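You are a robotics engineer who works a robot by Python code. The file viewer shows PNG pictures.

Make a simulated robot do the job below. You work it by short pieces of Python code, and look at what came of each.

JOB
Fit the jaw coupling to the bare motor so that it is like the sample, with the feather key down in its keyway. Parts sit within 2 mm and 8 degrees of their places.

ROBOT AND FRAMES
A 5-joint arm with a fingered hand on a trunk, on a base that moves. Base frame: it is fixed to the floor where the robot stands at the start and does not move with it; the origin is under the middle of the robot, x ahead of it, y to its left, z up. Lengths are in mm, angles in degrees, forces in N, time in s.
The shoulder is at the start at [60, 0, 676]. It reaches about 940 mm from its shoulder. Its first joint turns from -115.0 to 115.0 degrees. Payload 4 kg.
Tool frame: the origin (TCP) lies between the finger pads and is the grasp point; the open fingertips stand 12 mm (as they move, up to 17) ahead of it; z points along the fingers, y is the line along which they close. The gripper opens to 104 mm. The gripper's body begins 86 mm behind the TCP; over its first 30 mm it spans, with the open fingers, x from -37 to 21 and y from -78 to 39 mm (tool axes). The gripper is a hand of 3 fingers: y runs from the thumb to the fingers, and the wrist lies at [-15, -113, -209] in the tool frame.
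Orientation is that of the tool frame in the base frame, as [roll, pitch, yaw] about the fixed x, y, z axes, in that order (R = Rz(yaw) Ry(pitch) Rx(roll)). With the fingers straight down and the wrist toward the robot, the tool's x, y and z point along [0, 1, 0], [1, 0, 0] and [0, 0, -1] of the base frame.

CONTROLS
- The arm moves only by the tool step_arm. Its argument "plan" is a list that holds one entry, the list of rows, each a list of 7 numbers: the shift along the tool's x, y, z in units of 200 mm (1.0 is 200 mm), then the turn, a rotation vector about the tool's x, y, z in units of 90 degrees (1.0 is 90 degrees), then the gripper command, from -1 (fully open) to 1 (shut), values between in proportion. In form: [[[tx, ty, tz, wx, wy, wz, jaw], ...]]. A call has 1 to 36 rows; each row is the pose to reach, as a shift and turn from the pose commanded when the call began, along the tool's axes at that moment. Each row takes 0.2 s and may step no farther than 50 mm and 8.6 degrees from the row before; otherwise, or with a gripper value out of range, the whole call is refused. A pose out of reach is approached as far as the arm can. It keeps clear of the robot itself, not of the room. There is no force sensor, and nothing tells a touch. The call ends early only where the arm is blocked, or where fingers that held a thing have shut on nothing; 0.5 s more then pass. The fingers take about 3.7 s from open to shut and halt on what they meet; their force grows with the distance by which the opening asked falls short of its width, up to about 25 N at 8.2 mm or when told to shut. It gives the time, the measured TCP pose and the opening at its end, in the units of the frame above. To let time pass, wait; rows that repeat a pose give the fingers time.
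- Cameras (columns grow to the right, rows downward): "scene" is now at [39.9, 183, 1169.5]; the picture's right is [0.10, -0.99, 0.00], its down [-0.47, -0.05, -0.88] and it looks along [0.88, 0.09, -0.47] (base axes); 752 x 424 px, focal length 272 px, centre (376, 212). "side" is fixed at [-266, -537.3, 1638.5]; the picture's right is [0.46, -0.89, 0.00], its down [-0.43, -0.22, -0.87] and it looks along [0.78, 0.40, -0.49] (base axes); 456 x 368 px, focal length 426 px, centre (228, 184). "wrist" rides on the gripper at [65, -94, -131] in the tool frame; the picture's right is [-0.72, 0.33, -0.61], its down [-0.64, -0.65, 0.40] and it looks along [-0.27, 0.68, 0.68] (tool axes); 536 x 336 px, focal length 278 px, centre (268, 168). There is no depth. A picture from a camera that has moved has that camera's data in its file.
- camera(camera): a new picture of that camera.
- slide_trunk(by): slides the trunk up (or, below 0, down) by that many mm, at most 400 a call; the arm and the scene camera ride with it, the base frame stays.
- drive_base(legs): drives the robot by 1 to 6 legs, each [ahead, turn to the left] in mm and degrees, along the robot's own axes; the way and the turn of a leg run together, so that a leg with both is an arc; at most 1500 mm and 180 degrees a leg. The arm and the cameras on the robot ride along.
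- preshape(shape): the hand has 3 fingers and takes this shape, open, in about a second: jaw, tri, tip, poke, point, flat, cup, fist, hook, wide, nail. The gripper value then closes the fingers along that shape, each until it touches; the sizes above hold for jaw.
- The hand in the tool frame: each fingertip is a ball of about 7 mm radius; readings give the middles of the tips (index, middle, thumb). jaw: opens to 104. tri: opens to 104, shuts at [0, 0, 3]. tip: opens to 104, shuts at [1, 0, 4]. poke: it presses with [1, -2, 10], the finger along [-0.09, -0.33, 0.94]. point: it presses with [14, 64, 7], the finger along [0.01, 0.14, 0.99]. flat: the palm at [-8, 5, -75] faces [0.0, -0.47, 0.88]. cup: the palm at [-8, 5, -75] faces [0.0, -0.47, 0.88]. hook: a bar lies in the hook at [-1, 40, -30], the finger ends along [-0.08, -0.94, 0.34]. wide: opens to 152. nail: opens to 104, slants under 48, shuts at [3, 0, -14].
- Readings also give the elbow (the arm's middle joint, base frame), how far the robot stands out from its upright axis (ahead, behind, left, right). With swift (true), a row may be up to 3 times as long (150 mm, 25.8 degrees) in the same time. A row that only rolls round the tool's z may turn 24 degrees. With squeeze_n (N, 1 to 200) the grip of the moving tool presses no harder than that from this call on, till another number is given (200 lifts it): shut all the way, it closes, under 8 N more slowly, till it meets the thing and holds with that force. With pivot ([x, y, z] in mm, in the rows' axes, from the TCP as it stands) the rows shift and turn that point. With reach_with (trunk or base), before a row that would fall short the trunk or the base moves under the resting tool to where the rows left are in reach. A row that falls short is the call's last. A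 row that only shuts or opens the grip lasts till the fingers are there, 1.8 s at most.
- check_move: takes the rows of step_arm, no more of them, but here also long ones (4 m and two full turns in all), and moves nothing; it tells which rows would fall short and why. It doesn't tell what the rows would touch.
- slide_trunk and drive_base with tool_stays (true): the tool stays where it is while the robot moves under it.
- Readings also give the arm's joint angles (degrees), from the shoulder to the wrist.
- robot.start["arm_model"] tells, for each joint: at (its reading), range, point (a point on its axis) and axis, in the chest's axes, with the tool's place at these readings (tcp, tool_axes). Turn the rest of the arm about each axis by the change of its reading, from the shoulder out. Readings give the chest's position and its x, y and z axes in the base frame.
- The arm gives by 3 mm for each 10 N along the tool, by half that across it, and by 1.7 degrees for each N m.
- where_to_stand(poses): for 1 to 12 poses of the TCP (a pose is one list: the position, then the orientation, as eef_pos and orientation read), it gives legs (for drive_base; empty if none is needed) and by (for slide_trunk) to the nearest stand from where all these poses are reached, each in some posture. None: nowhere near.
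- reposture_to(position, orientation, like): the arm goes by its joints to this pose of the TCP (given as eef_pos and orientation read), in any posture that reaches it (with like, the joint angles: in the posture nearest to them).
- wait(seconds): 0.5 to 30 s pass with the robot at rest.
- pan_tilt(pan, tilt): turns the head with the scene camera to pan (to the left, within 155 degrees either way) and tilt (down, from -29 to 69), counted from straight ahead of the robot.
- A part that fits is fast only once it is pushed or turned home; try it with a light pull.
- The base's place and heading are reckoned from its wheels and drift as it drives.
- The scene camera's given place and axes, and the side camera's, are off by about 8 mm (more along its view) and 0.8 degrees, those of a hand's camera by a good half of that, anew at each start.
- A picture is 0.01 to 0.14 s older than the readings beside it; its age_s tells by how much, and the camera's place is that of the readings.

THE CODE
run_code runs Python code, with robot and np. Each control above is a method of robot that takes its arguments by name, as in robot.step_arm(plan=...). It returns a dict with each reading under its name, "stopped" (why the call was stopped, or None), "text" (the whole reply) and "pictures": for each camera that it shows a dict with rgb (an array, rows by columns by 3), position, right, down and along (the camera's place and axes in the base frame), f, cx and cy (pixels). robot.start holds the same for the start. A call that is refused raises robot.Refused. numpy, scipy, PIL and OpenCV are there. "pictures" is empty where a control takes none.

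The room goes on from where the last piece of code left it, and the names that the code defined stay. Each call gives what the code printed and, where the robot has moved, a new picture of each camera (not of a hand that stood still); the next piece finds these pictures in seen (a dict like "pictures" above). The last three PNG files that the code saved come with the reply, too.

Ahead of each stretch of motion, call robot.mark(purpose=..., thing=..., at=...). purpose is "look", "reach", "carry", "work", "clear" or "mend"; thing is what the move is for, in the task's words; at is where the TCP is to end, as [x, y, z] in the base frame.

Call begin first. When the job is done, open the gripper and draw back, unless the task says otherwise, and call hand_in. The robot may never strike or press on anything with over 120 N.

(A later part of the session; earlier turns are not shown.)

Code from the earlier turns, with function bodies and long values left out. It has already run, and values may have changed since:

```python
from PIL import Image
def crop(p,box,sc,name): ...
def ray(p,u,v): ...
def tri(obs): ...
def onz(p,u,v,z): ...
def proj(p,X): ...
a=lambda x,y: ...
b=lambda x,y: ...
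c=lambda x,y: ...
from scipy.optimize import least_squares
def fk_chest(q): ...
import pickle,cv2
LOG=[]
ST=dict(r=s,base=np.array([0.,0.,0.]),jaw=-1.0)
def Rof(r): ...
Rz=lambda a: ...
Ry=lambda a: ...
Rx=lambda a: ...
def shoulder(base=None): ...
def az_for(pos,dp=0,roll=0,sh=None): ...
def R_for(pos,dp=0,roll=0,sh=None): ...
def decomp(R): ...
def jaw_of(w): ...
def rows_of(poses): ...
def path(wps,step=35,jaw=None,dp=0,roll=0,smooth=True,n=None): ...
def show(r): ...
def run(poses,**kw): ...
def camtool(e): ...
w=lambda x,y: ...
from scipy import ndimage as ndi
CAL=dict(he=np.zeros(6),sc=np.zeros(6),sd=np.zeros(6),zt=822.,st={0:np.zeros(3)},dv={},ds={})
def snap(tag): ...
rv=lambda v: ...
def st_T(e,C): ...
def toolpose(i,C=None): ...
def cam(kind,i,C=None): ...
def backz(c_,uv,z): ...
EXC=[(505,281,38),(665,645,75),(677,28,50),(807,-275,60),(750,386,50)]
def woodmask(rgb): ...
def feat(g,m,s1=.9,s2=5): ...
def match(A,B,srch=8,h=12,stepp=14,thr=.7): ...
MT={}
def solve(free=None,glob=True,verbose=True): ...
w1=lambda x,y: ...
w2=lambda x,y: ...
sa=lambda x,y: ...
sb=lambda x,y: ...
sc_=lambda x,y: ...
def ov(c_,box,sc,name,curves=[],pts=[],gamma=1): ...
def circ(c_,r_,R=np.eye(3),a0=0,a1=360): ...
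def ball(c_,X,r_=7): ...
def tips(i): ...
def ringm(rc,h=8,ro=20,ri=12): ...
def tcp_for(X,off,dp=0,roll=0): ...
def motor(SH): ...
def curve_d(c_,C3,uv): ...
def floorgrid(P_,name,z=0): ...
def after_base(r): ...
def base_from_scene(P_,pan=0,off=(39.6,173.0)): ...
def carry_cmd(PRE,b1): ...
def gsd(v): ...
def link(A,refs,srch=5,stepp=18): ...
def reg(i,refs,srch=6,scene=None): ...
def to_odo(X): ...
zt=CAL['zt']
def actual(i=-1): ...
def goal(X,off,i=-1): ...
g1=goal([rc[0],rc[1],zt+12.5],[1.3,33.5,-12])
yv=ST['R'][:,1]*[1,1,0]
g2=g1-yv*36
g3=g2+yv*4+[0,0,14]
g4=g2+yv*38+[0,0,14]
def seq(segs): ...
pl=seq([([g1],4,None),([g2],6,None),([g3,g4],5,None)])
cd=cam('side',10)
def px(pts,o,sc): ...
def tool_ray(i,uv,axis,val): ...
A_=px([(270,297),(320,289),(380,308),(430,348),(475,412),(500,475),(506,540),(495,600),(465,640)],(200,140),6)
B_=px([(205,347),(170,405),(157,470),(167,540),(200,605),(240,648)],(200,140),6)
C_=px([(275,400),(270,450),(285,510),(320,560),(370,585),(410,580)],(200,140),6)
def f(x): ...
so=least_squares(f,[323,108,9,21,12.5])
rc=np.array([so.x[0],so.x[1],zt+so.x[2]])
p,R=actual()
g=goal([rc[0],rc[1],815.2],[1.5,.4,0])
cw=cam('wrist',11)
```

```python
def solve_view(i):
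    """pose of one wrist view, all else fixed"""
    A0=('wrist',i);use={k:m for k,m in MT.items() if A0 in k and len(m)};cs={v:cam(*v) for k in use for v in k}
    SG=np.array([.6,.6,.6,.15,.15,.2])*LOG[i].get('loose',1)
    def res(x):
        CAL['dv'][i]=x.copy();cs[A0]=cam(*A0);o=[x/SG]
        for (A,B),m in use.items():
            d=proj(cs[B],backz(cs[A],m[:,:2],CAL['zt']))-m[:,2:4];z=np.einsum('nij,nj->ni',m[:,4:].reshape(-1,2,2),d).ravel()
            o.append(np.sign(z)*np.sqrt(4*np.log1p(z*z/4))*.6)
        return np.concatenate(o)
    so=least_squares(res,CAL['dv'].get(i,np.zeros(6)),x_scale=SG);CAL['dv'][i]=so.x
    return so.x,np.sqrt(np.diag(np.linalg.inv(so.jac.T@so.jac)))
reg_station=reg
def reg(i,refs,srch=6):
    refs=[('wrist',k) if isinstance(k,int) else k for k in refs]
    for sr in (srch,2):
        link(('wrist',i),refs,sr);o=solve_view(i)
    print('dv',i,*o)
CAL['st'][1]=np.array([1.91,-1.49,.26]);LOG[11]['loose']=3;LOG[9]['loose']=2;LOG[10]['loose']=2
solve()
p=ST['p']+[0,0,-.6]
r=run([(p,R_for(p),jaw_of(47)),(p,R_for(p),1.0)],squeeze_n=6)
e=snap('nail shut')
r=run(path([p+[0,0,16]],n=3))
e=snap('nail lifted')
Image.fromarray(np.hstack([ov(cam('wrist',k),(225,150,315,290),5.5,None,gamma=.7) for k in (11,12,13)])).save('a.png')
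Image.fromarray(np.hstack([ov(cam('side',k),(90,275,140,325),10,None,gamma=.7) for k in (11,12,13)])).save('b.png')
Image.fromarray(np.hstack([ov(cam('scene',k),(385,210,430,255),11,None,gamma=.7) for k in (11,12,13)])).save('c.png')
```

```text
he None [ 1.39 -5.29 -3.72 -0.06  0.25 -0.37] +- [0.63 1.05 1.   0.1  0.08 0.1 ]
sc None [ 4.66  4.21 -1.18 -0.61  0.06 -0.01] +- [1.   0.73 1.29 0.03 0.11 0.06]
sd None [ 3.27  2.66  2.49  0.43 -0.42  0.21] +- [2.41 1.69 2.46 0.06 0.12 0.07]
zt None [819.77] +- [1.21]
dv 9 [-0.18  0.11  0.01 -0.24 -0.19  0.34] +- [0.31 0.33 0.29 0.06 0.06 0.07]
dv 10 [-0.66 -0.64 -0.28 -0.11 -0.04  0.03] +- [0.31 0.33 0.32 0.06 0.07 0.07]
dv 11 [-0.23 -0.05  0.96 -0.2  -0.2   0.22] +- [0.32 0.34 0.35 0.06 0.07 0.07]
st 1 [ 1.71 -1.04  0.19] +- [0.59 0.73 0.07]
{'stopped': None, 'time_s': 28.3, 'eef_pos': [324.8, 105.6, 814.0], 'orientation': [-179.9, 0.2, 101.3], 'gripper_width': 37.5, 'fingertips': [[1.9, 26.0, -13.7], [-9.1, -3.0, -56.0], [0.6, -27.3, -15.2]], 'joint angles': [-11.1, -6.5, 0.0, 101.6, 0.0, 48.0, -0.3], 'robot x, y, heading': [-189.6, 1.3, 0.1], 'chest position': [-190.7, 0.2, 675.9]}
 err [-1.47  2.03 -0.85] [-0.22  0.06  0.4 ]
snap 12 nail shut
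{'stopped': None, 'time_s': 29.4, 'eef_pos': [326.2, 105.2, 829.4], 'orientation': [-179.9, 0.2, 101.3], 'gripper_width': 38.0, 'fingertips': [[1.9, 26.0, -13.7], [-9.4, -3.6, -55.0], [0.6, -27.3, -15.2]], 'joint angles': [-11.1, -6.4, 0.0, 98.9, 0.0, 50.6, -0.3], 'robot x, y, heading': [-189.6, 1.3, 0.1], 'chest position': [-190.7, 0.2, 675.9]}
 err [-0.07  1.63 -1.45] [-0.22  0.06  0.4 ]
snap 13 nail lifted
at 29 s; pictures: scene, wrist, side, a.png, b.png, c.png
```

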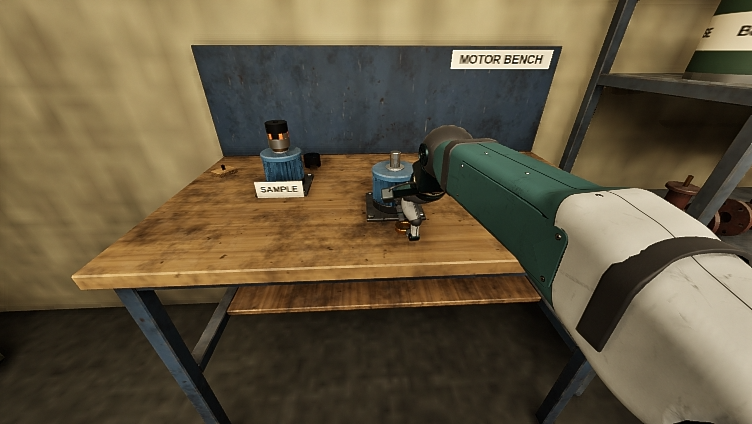

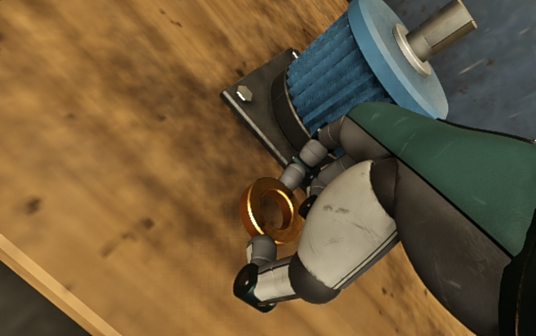

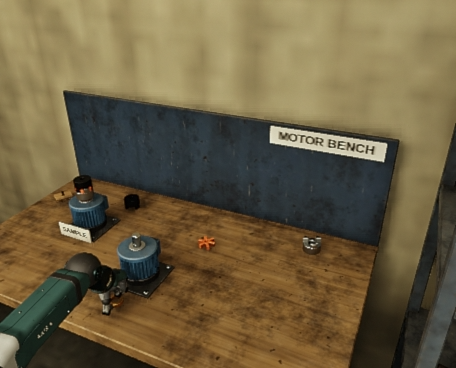

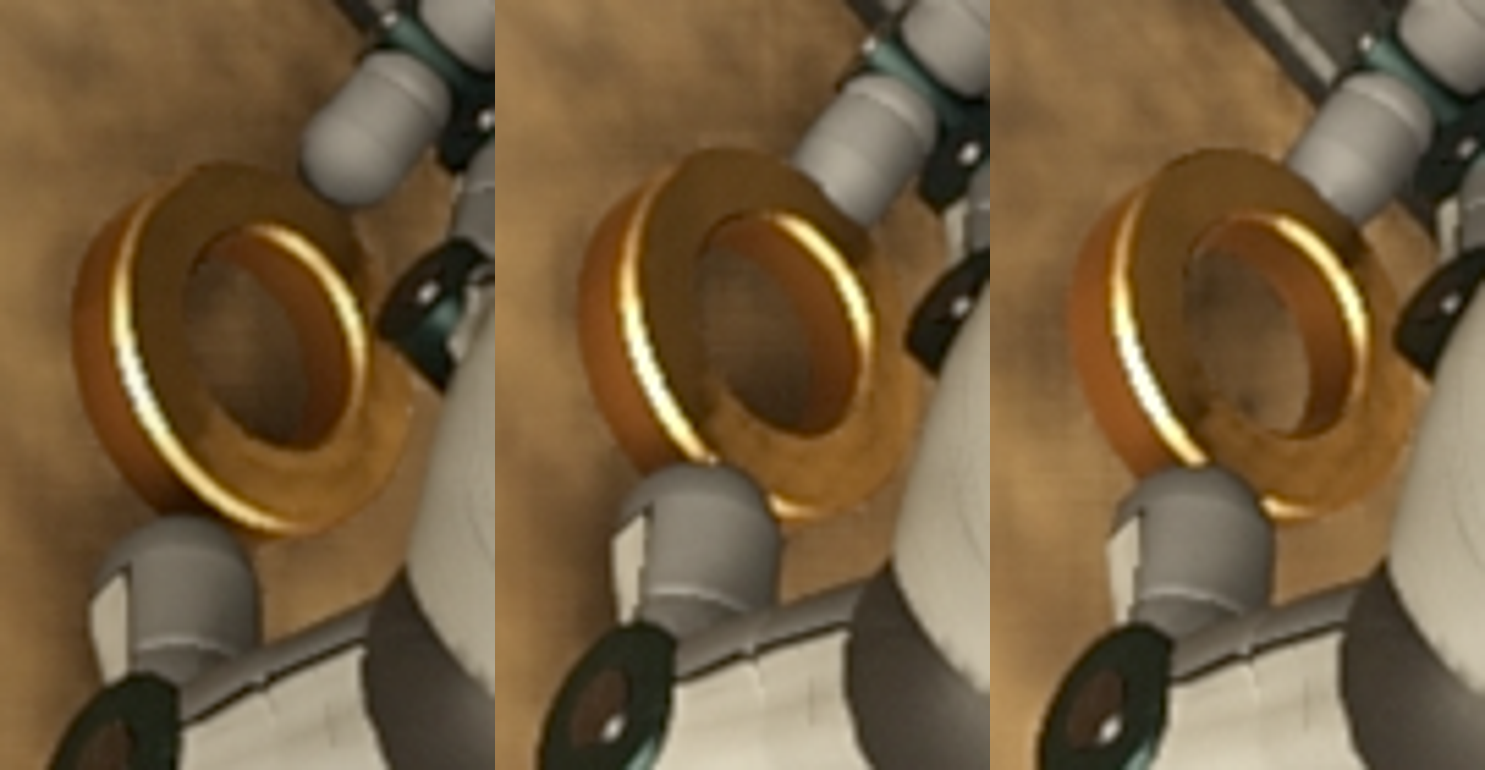

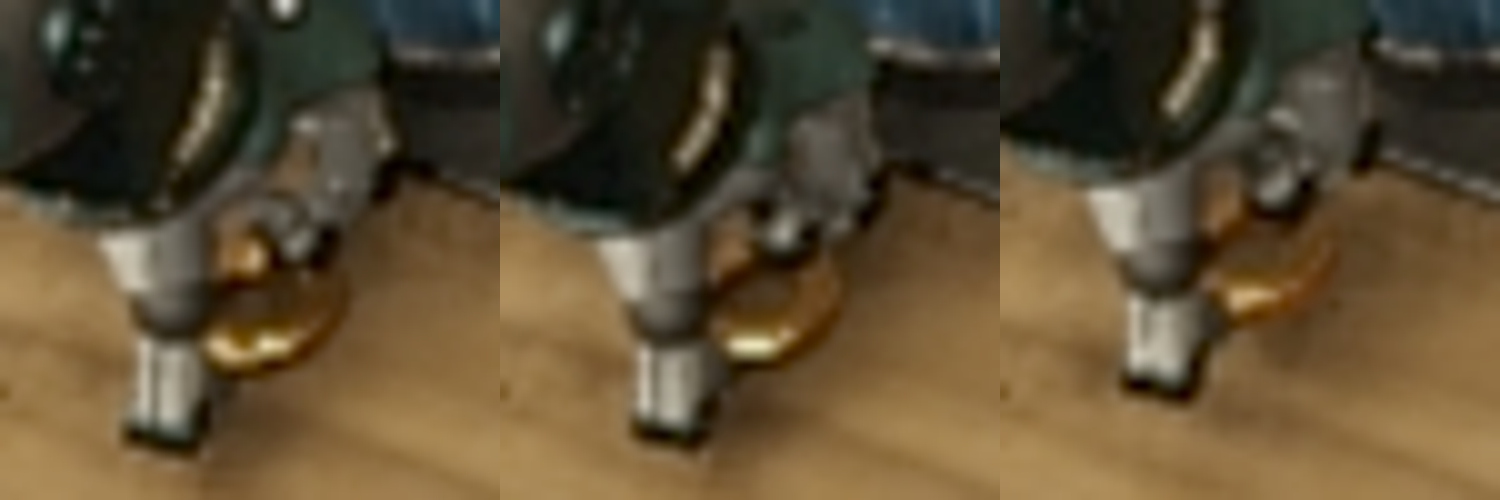

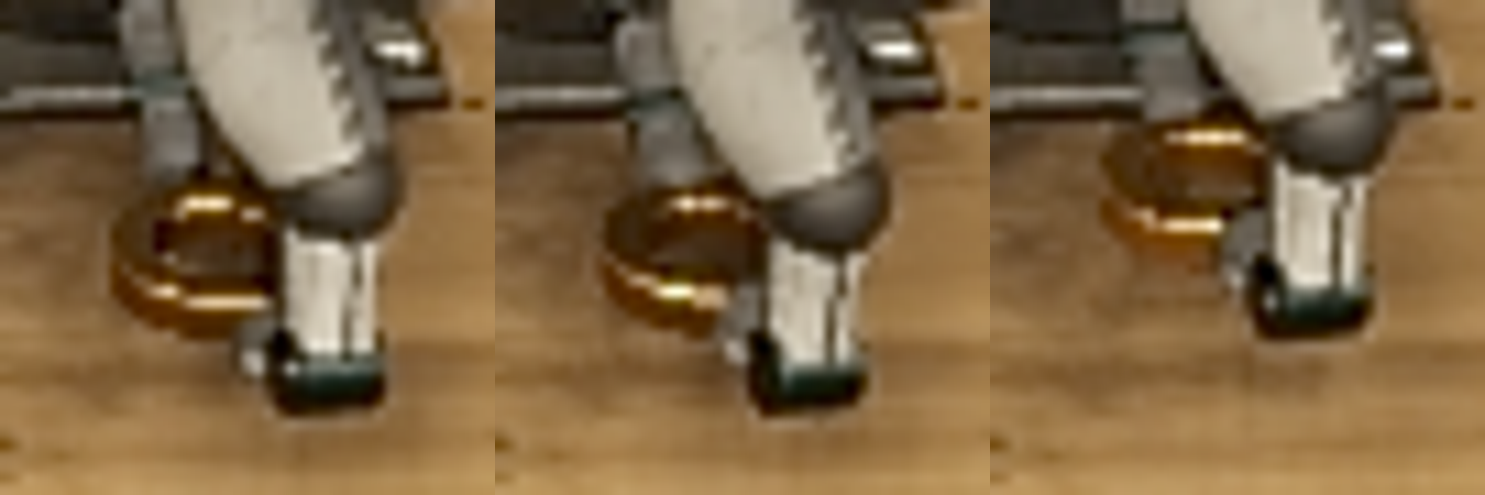

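```python
r=robot.wait(seconds=3);show(r);ST['r']=r
e=snap('nail waited')
Image.fromarray(np.hstack([ov(cam('wrist',k),(230,165,310,255),6.5,None,gamma=.7) for k in (12,13,14)])).save('a.png')
d=[np.clip(128+2*(LOG[k+1]['wrist']['rgb'].astype(int)-LOG[k]['wrist']['rgb']),0,255) for k in (12,13)]
Image.fromarray(np.hstack([ov(dict(rgb=x),(230,165,310,255),8,None) for x in d])).save('b.png')
```

```text
{'stopped': None, 'time_s': 32.4, 'eef_pos': [326.2, 105.2, 829.3], 'orientation': [-179.9, 0.2, 101.3], 'gripper_width': 36.7, 'fingertips': [[1.4, 24.6, -13.8], [-9.2, -2.8, -57.9], [0.6, -27.3, -15.2]], 'joint angles': [-11.1, -6.4, 0.0, 99.0, 0.0, 50.6, -0.3], 'robot x, y, heading': [-189.6, 1.3, 0.1], 'chest position': [-190.7, 0.2, 675.9]}
snap 14 nail waited
at 32 s; pictures: scene, wrist, side, a.png, b.png
```

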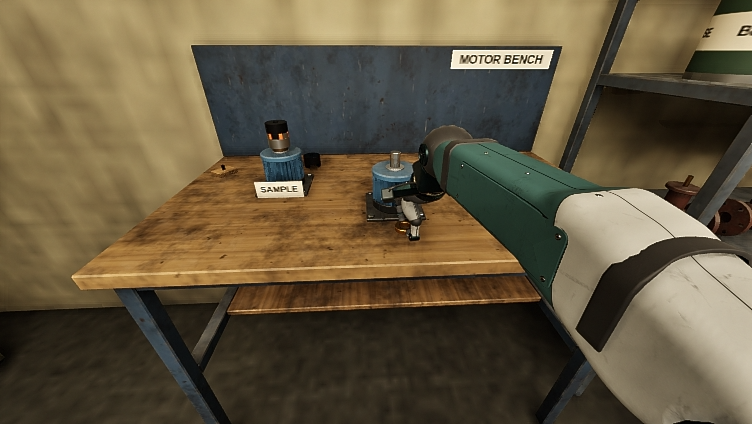

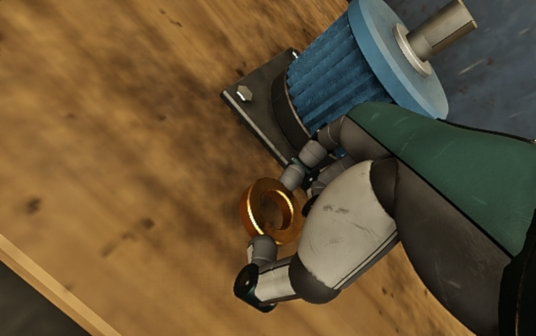

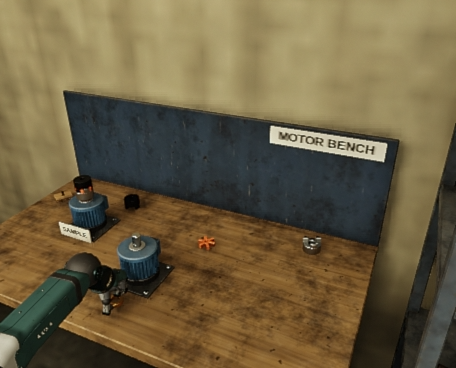

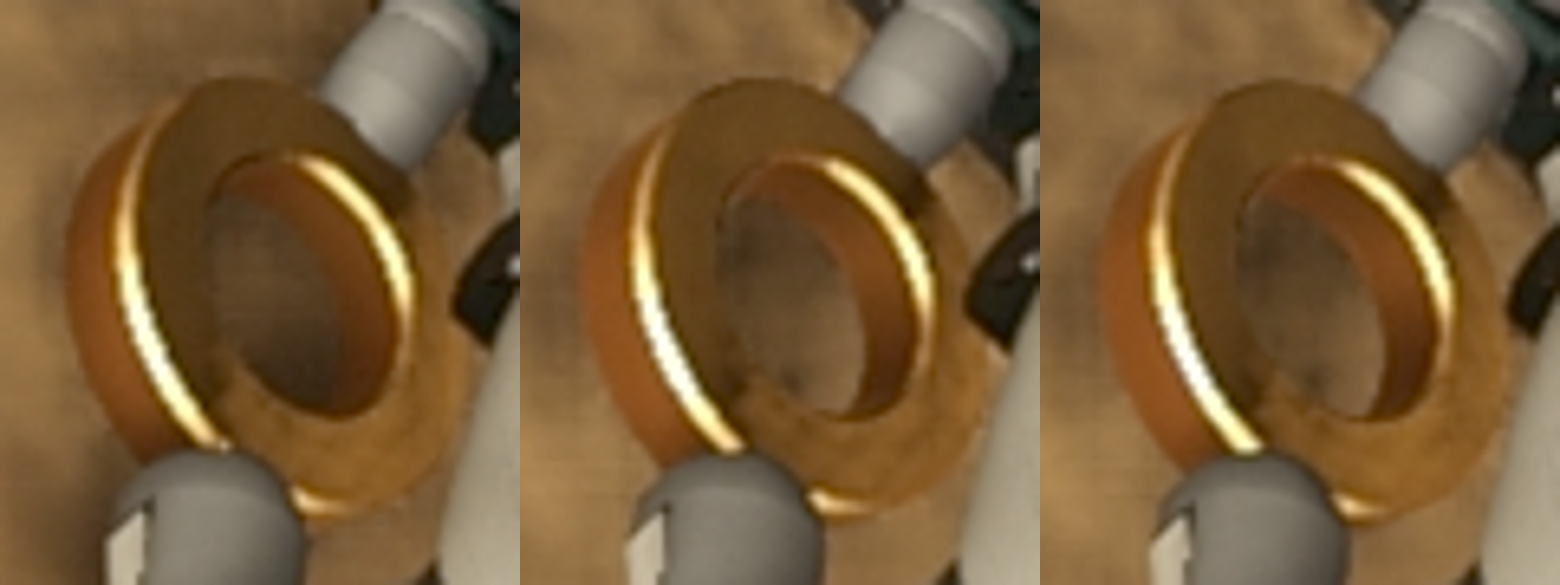

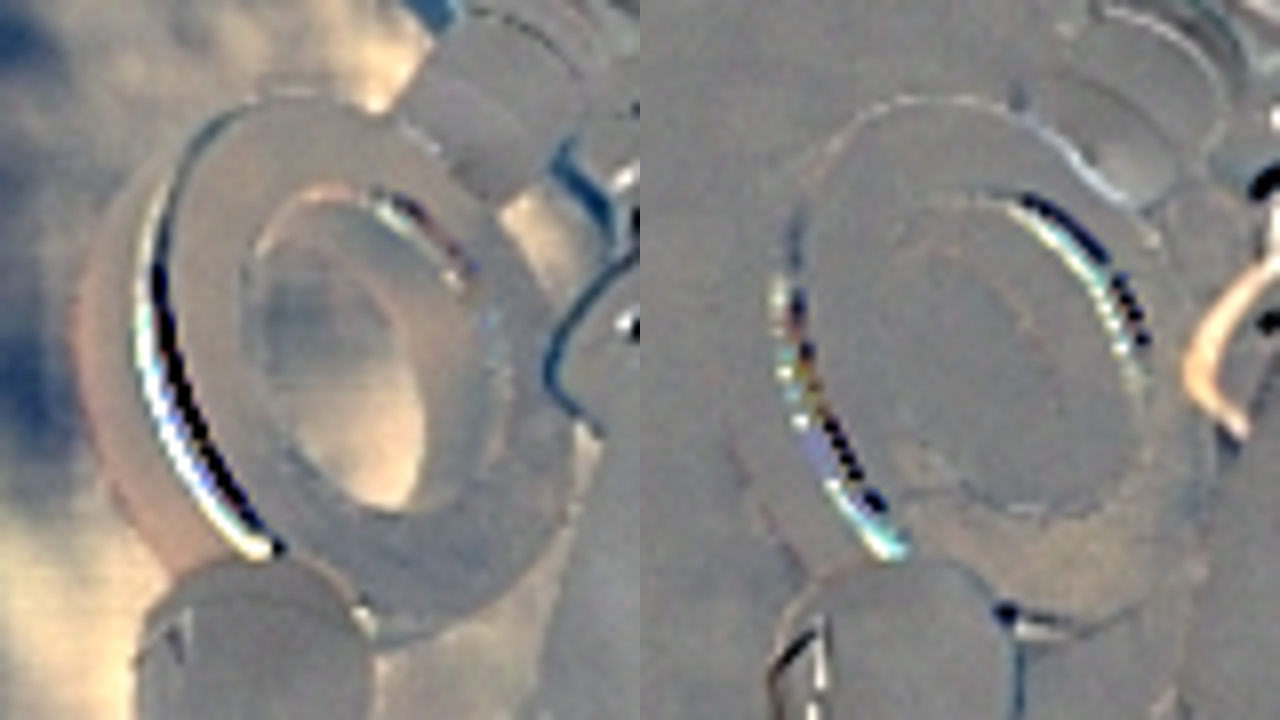

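```python
from scipy.spatial import ConvexHull
for k in (12,13): LOG[k]['loose']=2;reg(k,[9,10,11])
CAL['dv'][14]=CAL['dv'][13].copy()
def hull2(c_,P3):
    q=proj(c_,P3);h=q[ConvexHull(q).vertices];return np.vstack([h,h[:1]])
def poly_d(q,uv):
    A_=q[:-1];B_=q[1:]-q[:-1]
    t=np.clip(((uv[:,None]-A_)*B_).sum(-1)/((B_*B_).sum(-1)+1e-12),0,1);d=uv[:,None]-(A_+t[...,None]*B_)
    n=np.linalg.norm(d,axis=-1);k=n.argmin(1);ii=np.arange(len(uv))
    return n[ii,k]*np.sign(B_[k,0]*d[ii,k,1]-B_[k,1]*d[ii,k,0])
def edges(c_,q,rng=2.,thr=5,keep=None,sp=1.5):
    L=np.r_[0,np.cumsum(np.linalg.norm(np.diff(q,axis=0),axis=1))];s_=np.arange(.5,L[-1]-.5,sp)
    at=lambda s_:np.stack([np.interp(s_,L,q[:,0]),np.interp(s_,L,q[:,1])],-1)
    P_=at(s_);T=at(s_+.5)-at(s_-.5);T/=np.linalg.norm(T,axis=1)[:,None];N=np.stack([T[:,1],-T[:,0]],-1)
    t=np.arange(-rng-.5,rng+.51,.1);XY=P_[:,None]+t[None,:,None]*N[:,None]
    im=255*(c_['rgb']/255.)**.8
    V=sum(np.stack([ndi.map_coordinates(im[...,k],[XY[...,1]+o*T[:,1:2]-.5,XY[...,0]+o*T[:,0:1]-.5],order=3,mode='nearest') for k in range(3)],-1) for o in(-.8,0,.8))/3
    G=np.linalg.norm(V[:,10:]-V[:,:-10],axis=-1);k=G.argmax(1);ok=(k>0)&(k<G.shape[1]-1)&(G.max(1)>thr)
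    E=P_+t[5:-5][k][:,None]*N;H,Wd=im.shape[:2];ok&=(E[:,0]>2)&(E[:,0]<Wd-2)&(E[:,1]>2)&(E[:,1]<H-2)
    if keep is not None: ok&=keep(E)
    return E[ok]
def fit_edges(items,x0,prior=None,rngs=(2.5,1.5,1.2)):
    x=np.array(x0,float)
    for rng in rngs:
        E=[edges(c_,f_(c_,x),rng,keep=kp) for c_,f_,kp in items]
        def res(x):
            z=np.concatenate([poly_d(f_(c_,x),e_)/.35 for (c_,f_,_),e_ in zip(items,E) if len(e_)]);z=np.sign(z)*np.sqrt(2*np.log1p(z*z/2))*.6
            return np.r_[z,(x-x0)/prior] if prior is not None else z
        so=least_squares(res,x,diff_step=None,x_scale=1.);x=so.x
    print('fit',x,'+-',np.sqrt(np.diag(np.linalg.pinv(so.jac.T@so.jac))),[(len(e_),round(float(np.median(np.abs(poly_d(f_(c_,x),e_)))),2)) for (c_,f_,_),e_ in zip(items,E) if len(e_)])
    return x,E
def ov2(c_,box,sc,polys,pts=[],gamma=.8):
    im=ov(c_,box,sc,None,gamma=gamma)
    for q in polys: cv2.polylines(im,[np.round(((q-box[:2])*sc-.5)*16).astype('int32')],False,(0,255,0),1,cv2.LINE_AA,4)
    for E in pts:
        for q in E: cv2.circle(im,tuple(int(t) for t in (q-box[:2])*sc),1,(255,0,0),-1)
    return im
def around(c_,X,h):
    q=np.round(proj(c_,X)).astype(int);return (q[0]-h,q[1]-h,q[0]+h,q[1]+h)
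def rev(xy,prof,R=np.eye(3),z0=0): return np.vstack([circ(np.array([xy[0],xy[1],z0])+R[:,2]*z,r_,R) for r_,z in prof])
fsh=lambda c_,x:hull2(c_,rev(x,[(x[3]-1.5,x[2]),(x[3],x[2]-1.5),(x[3],x[4])]))
fboss=lambda c_,x:hull2(c_,rev(x,[(x[5]-1,x[4]),(x[5],x[4]-1),(x[5],x[6])]))
vs=[6,9,10,13]
items=[(cam('wrist',k),f_,None) for k in vs for f_ in(fsh,fboss)]
xs,E=fit_edges(items,[454,122.5,964,12,929,22,926],np.array([5,5,5,1,5,2,5]))
ims=[ov2(items[2*j][0],around(items[2*j][0],[xs[0],xs[1],942],45),6,[fsh(items[2*j][0],xs),fboss(items[2*j][0],xs)],E[2*j:2*j+2]) for j in range(4)]
Image.fromarray(np.vstack([np.hstack(ims[:2]),np.hstack(ims[2:])])).save('a.png')
ims=[]
for k in (10,11,12,14):
    cw=cam('wrist',k);p,R=toolpose(k)
    Rt=lambda x:rv([x[3],x[4],0])
    fo=lambda c_,x:hull2(c_,rev(x,[(x[5],1.2),(x[5],x[6])],Rt(x),x[2]))
    fi=lambda c_,x:proj(c_,rev(x,[(x[7],x[6])],Rt(x),x[2]))
    z0=zt+(15.5 if k==14 else 0)
    x,E=fit_edges([(cw,fo,None),(cw,fi,None)],[327.5,105,z0,0,0,21.2,8.4,12.3],np.array([3,3,1 if k==14 else .02,3 if k>11 else .01,3 if k>11 else .01,.5 if k<12 else .05,1 if k<12 else .05,.5]))
    print(k,'ring bottom centre in tool',R.T@(x[:3]-p),'axis',R.T@Rt(x)[:,2])
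    ims.append(ov2(cw,around(cw,x[:3]+[0,0,5],42),6,[fo(cw,x),fi(cw,x)],E))
Image.fromarray(np.vstack([np.hstack(ims[:2]),np.hstack(ims[2:])])).save('b.png')
```

```text
links ('wrist', 12) [92, 112, 139]
links ('wrist', 12) [92, 113, 132]
dv 12 [-0.41  0.19 -0.35 -0.2  -0.09  0.24] [0.03 0.02 0.04 0.01 0.02 0.01]
links ('wrist', 13) [108, 131, 117]
links ('wrist', 13) [110, 130, 124]
dv 13 [-0.47 -0.03 -0.09 -0.2  -0.11  0.23] [0.02 0.02 0.04 0.01 0.02 0.01]
fit [453.98 122.3  964.13  11.77 929.79  21.77 926.06] +- [0.09 0.03 0.04 0.03 0.05 0.06 0.05] [(73, 0.21), (86, 0.31), (109, 0.2), (72, 0.11), (126, 0.1), (75, 0.11), (119, 0.12), (65, 0.11)]
fit [326.66 105.75 819.83  -0.    -0.    20.79   9.41  12.25] +- [0.14 0.09 0.02 0.01 0.01 0.1  0.23 0.08] [(114, 0.15), (59, 0.34)]
10 ring bottom centre in tool [ 0.01  1.85 14.13] axis [-0.  0. -1.]
fit [326.7  105.71 819.83  -0.     0.    20.9    9.34  12.19] +- [0.13 0.07 0.02 0.01 0.01 0.09 0.18 0.07] [(103, 0.12), (68, 0.18)]
11 ring bottom centre in tool [ 1.64 -0.38 -3.44] axis [-0.  0. -1.]
fit [327.97 106.1  819.83  -1.87   0.43  21.21   8.42  12.36] +- [0.08 0.07 0.02 0.47 0.38 0.04 0.05 0.08] [(103, 0.17), (56, 0.28)]
12 ring bottom centre in tool [ 1.48  1.06 -5.34] axis [ 0.03  0.01 -1.  ]
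fit [327.8  105.63 835.78  -2.25  -0.58  21.2    8.43  12.17] +- [0.39 0.16 0.42 0.51 0.42 0.05 0.05 0.08] [(110, 0.22), (64, 0.38)]
14 ring bottom centre in tool [ 1.27  0.9  -5.03] axis [ 0.04 -0.   -1.  ]
at 32 s; pictures: a.png, b.png
```

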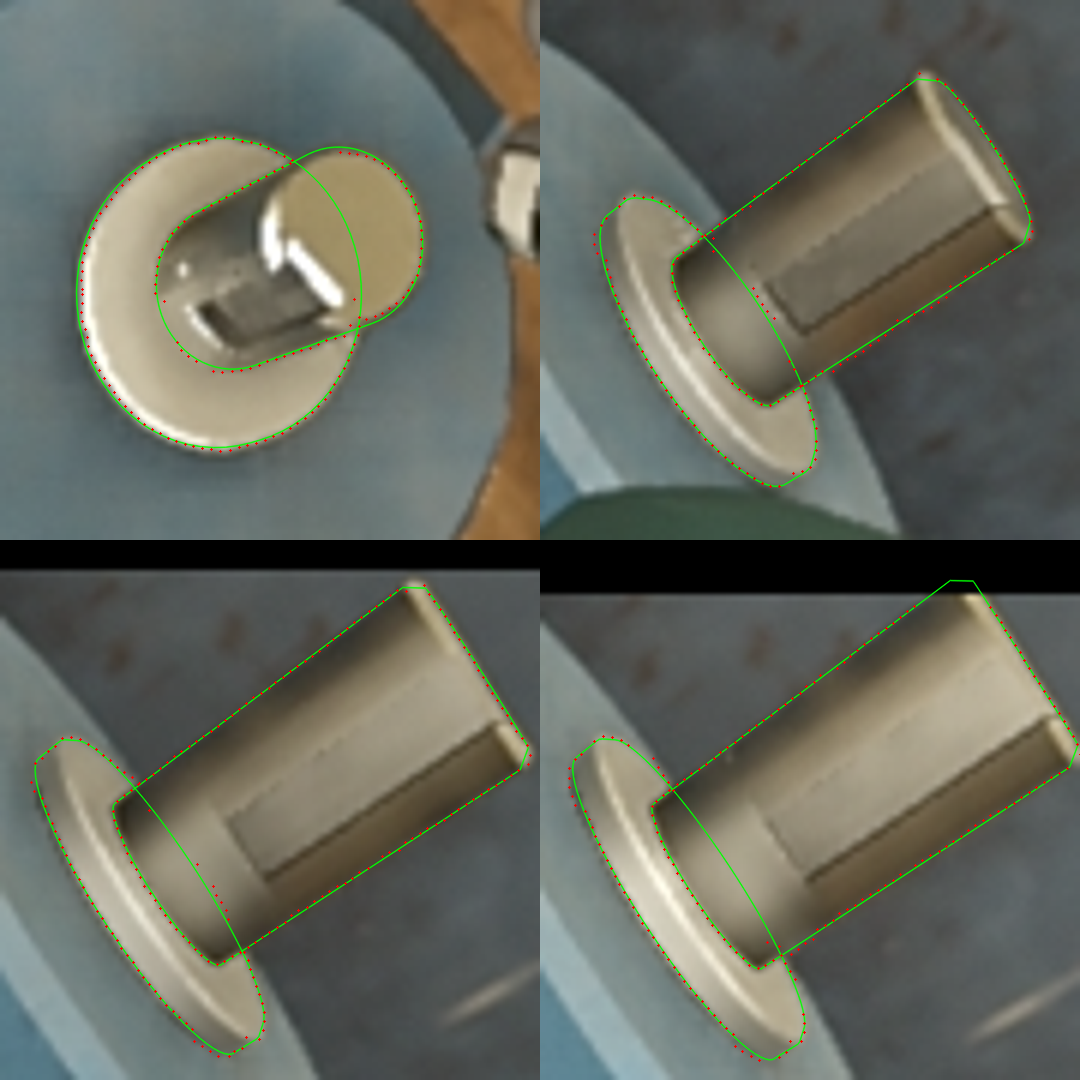

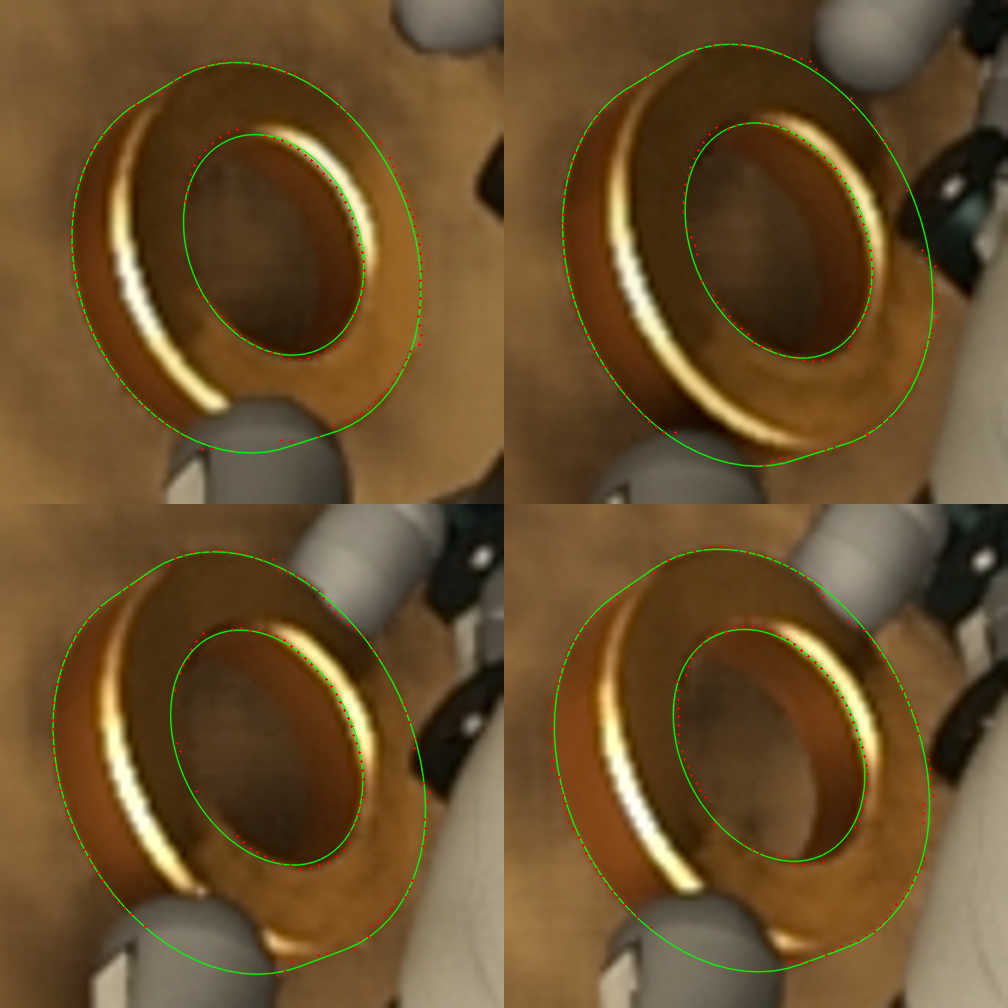

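```python
SH=np.array([454.0,122.3,964.1]);ROFF=np.array([1.6,.8,-5.3])
g=goal(SH+[0,0,5],ROFF);p=ST['p']
robot.mark(purpose='carry',thing='brass spacer ring',at=[float(g[0]),float(g[1]),925.])
pl=path([[p[0],p[1],985],[g[0]-10,g[1]-2,982],g],n=12)
r=run(pl)
e=snap('ring above shaft');LOG[15]['loose']=2
reg(15,[1,2,6,8,9])
cw=cam('wrist',15);p,R=toolpose(15)
x0=np.r_[p+R@ROFF,0,0,20.85,9.35,12.2]
x,E=fit_edges([(cw,fo,None),(cw,fi,None)],x0,np.array([3,3,.5,3,3,.05,.05,.1]))
print('ring bottom centre in tool',R.T@(x[:3]-p),'axis',R.T@Rt(x)[:,2],'rel shaft',x[:3]-SH)
Image.fromarray(ov2(cw,(205,165,315,275),9,[fo(cw,x),fi(cw,x),fsh(cw,xs),fboss(cw,xs)],E)).save('a.png')
Image.fromarray(np.hstack([ov(cam(k,15),around(cam(k,15),SH,25),12,None,gamma=.7) for k in ('scene','side')])).save('b.png')
```

```text
{'stopped': None, 'time_s': 35.2, 'eef_pos': [452.3, 122.2, 961.5], 'orientation': [-179.6, 0.1, 100.4], 'gripper_width': 36.5, 'fingertips': [[1.4, 24.6, -13.8], [-9.2, -2.8, -57.9], [0.6, -27.3, -15.2]], 'joint angles': [-10.3, 30.8, 0.0, 26.3, 0.0, 86.3, -0.2], 'robot x, y, heading': [-189.6, 1.3, 0.1], 'chest position': [-190.7, 0.2, 675.9]}
 err [-0.37  2.68 -2.39] [-0.17  0.38  0.29]
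snap 15 ring above shaft
links ('wrist', 15) [26, 12, 57, 11, 46]
links ('wrist', 15) [29, 20, 61, 11, 51]
dv 15 [-0.13  0.14 -0.92 -0.13  0.19  0.09] [0.09 0.09 0.18 0.03 0.04 0.02]
fit [453.72 122.43 968.26  -2.16   0.84  20.86   9.37  12.12] +- [0.3  0.14 0.32 0.43 0.37 0.04 0.05 0.06] [(112, 0.12), (62, 0.21)]
ring bottom centre in tool [ 1.69  0.16 -5.29] axis [ 0.03  0.02 -1.  ] rel shaft [-0.28  0.13  4.16]
at 35 s; pictures: scene, wrist, side, a.png, b.png
```

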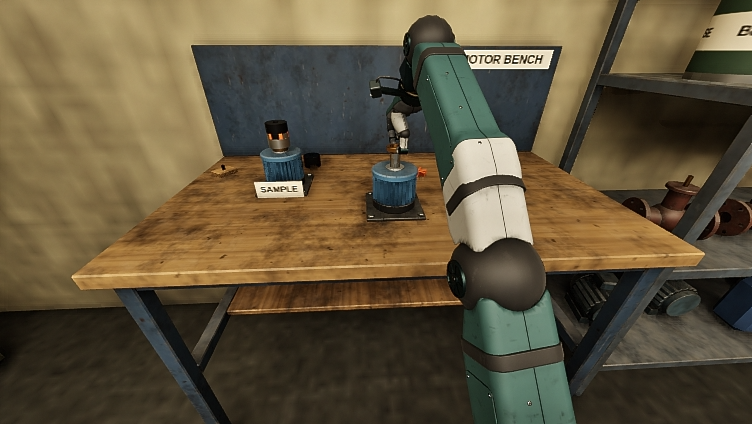

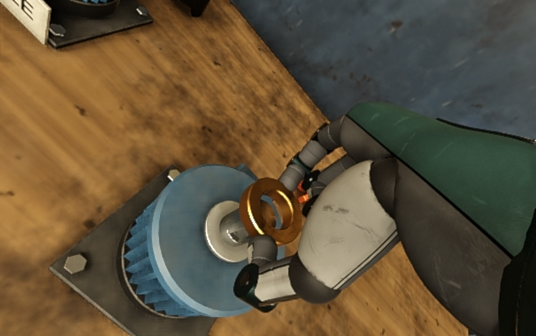

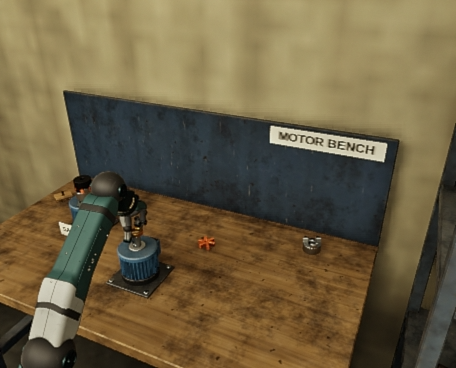

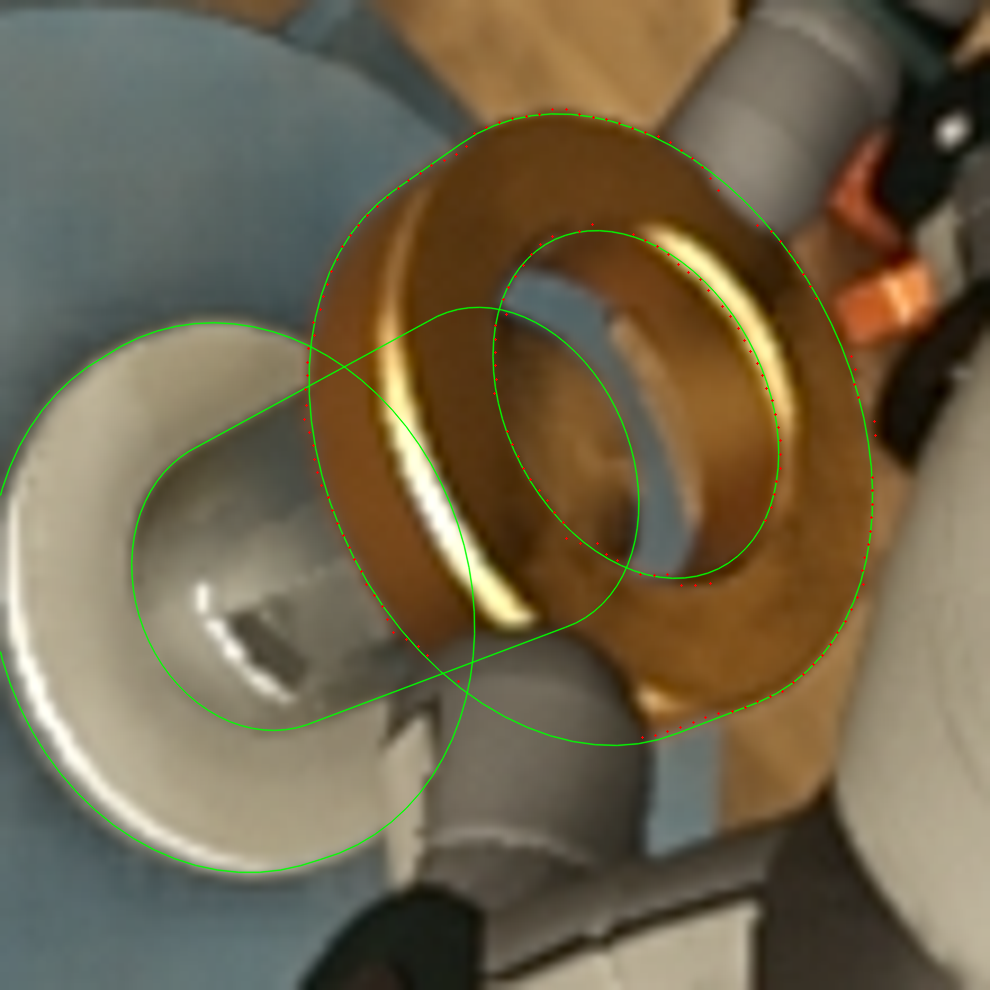

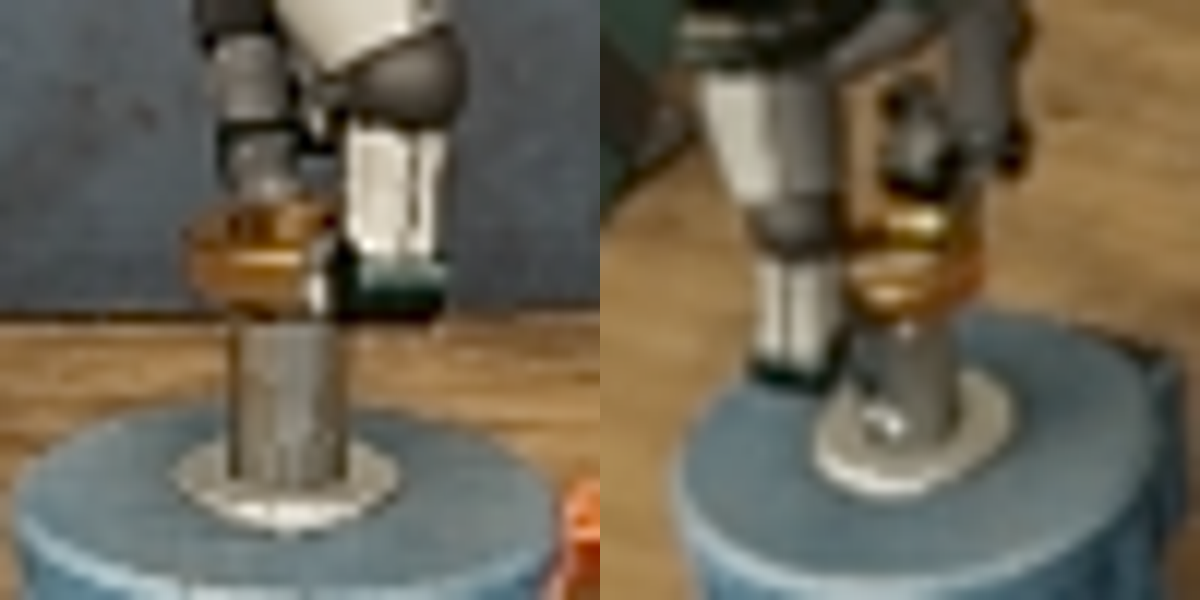

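```python
print('knuckle open',tool_ray(10,(302.8,203.3),0,-1),tool_ray(10,(293.5,208),0,-1),'shut',tool_ray(15,(303,210),0,-1))
g=ST['p']+[.3,-.1,-23]
r=run(path([g],n=6))
e=snap('ring on shaft');LOG[16]['loose']=2
reg(16,[15,6,9])
cw=cam('wrist',16)
Image.fromarray(ov2(cw,(215,155,325,265),9,[fsh(cw,xs),fboss(cw,xs)])).save('a.png')
Image.fromarray(np.hstack([ov(cam(k,16),around(cam(k,16),SH,25),12,None,gamma=.7) for k in ('scene','side')])).save('b.png')
p,R=actual();print('shaft top in tool',R.T@(SH-p))
```

```text
knuckle open [ -1.    -0.81 -34.81] [ -1.    -1.31 -27.48] shut [ -1.    -6.54 -36.94]
{'stopped': None, 'time_s': 36.7, 'eef_pos': [452.5, 120.4, 939.0], 'orientation': [-179.7, 0.0, 100.4], 'gripper_width': 36.7, 'fingertips': [[1.4, 24.6, -13.8], [-9.2, -2.8, -57.9], [0.6, -27.3, -15.2]], 'joint angles': [-10.3, 24.7, 0.0, 41.0, 0.0, 77.7, -0.2], 'robot x, y, heading': [-189.6, 1.3, 0.1], 'chest position': [-190.7, 0.2, 675.9]}
 err [-0.47  0.98 -1.89] [-0.05  0.3   0.31]
snap 16 ring on shaft
links ('wrist', 16) [92, 56, 54]
links ('wrist', 16) [105, 61, 54]
dv 16 [-0.45  0.28 -0.86 -0.11  0.09  0.1 ] [0.05 0.06 0.1  0.02 0.03 0.01]
shaft top in tool [  1.43   0.4  -24.07]
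at 37 s; pictures: scene, wrist, side, a.png, b.png
```

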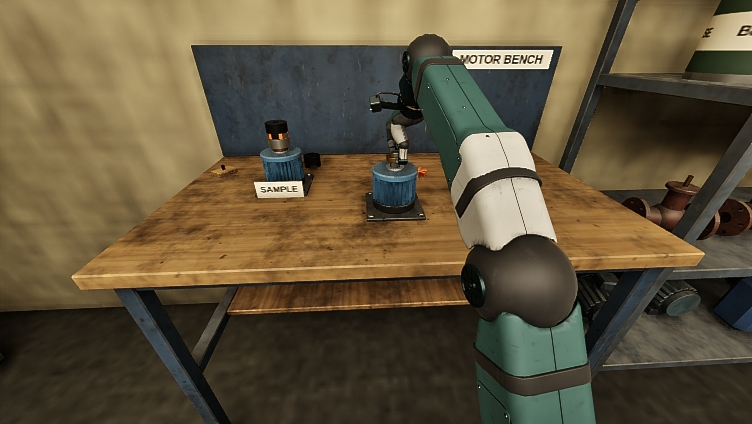

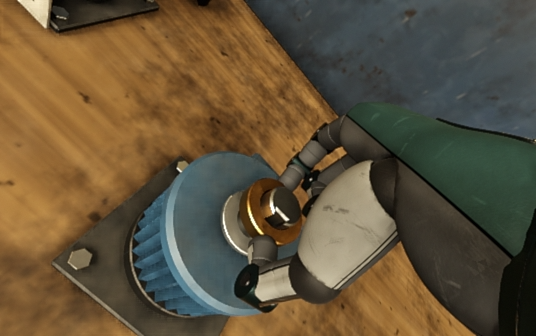

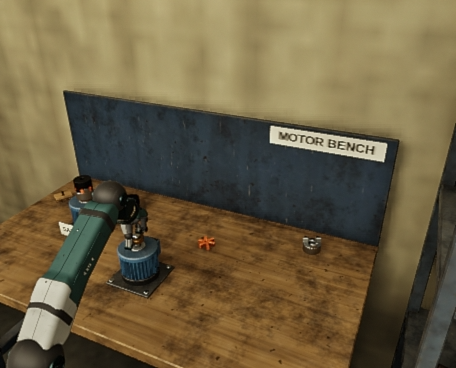

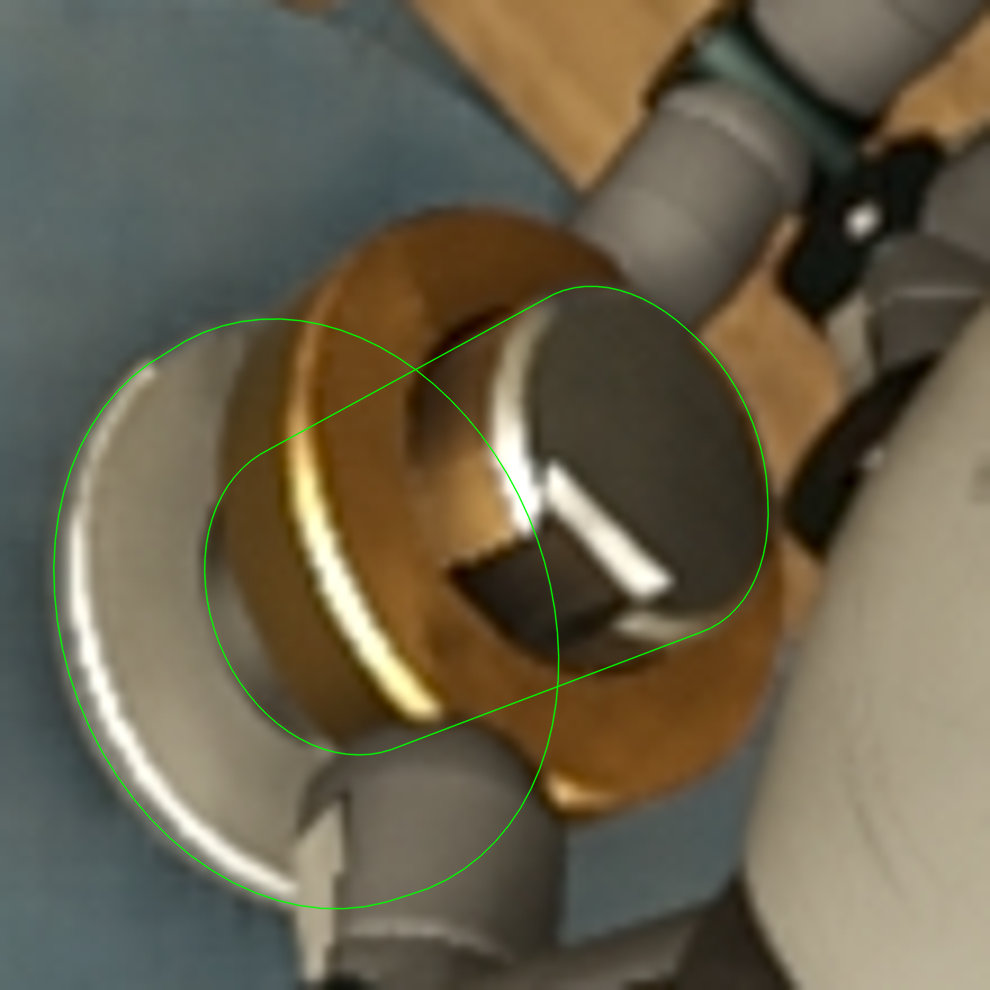

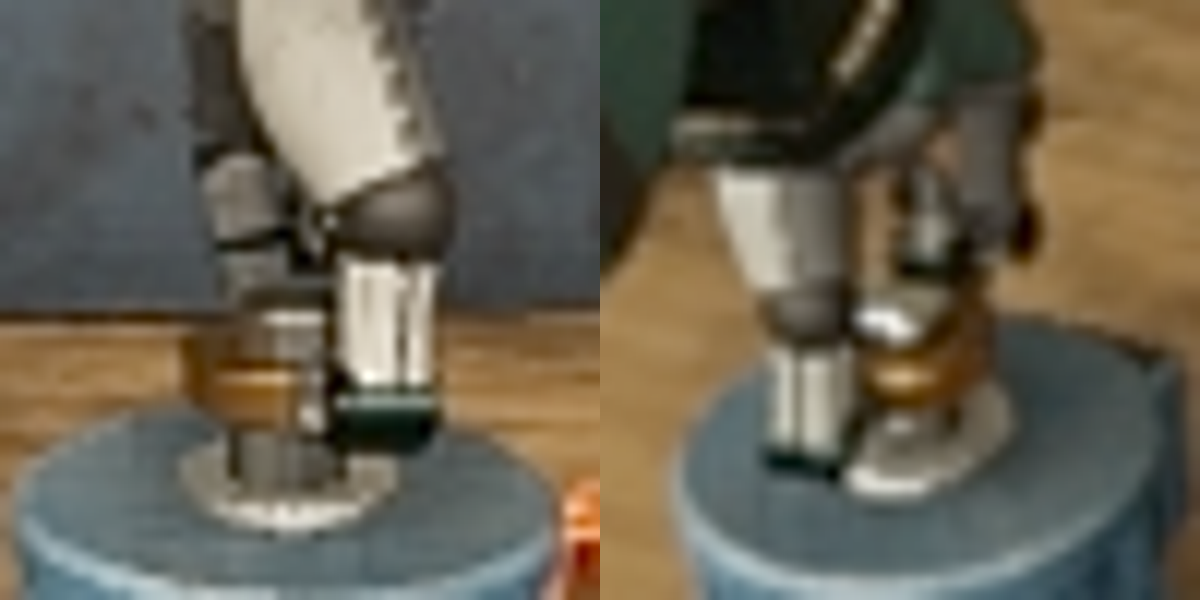

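```python
p=ST['p'];g=p+[0,0,55]
robot.mark(purpose='clear',thing='brass spacer ring',at=list(map(float,g)))
r=run([(p,ST['R'],jaw_of(50))]+path([g],jaw=jaw_of(50),n=4))
e=snap('ring released');LOG[17]['loose']=2
reg(17,[15,16,6,9])
cw=cam('wrist',17)
x,E=fit_edges([(cw,fo,None)],[SH[0],SH[1],929.8,0,0,20.85,9.35,12.2],np.array([1,1,2,.1,.1,.05,.05,.1]))
Image.fromarray(ov2(cw,around(cw,SH-[0,0,20],45),11,[fo(cw,x),fsh(cw,xs)],E)).save('a.png')
Image.fromarray(np.hstack([ov(cam(k,17),around(cam(k,17),SH,25),12,None,gamma=.7) for k in ('scene','side')])).save('b.png')
```

```text
{'stopped': None, 'time_s': 38.6, 'eef_pos': [452.9, 122.1, 971.5], 'orientation': [-179.8, 0.0, 100.4], 'gripper_width': 49.8, 'fingertips': [[-1.1, 33.0, -13.0], [-8.4, -4.0, -47.6], [0.2, -32.5, -12.9]], 'joint angles': [-10.3, 38.4, 0.0, 10.4, 0.0, 94.3, -0.2], 'robot x, y, heading': [-189.6, 1.3, 0.1], 'chest position': [-190.6, 0.2, 676.0]}
 err [ -0.07   2.68 -24.39] [-0.04  0.2   0.31]
snap 17 ring released
links ('wrist', 17) [5, 5, 2, 4]
links ('wrist', 17) [3, 1, 2, 4]
dv 17 [-1.24 -0.8  -0.82 -0.23  0.17  0.31] [0.77 0.8  1.18 0.24 0.25 0.32]
fit [454.58 120.49 930.43   0.     0.    20.84   9.35  12.2 ] +- [0.5  0.24 0.8  0.1  0.1  0.05 0.05 0.1 ] [(56, 0.63)]
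at 39 s; pictures: scene, wrist, side, a.png, b.png
```

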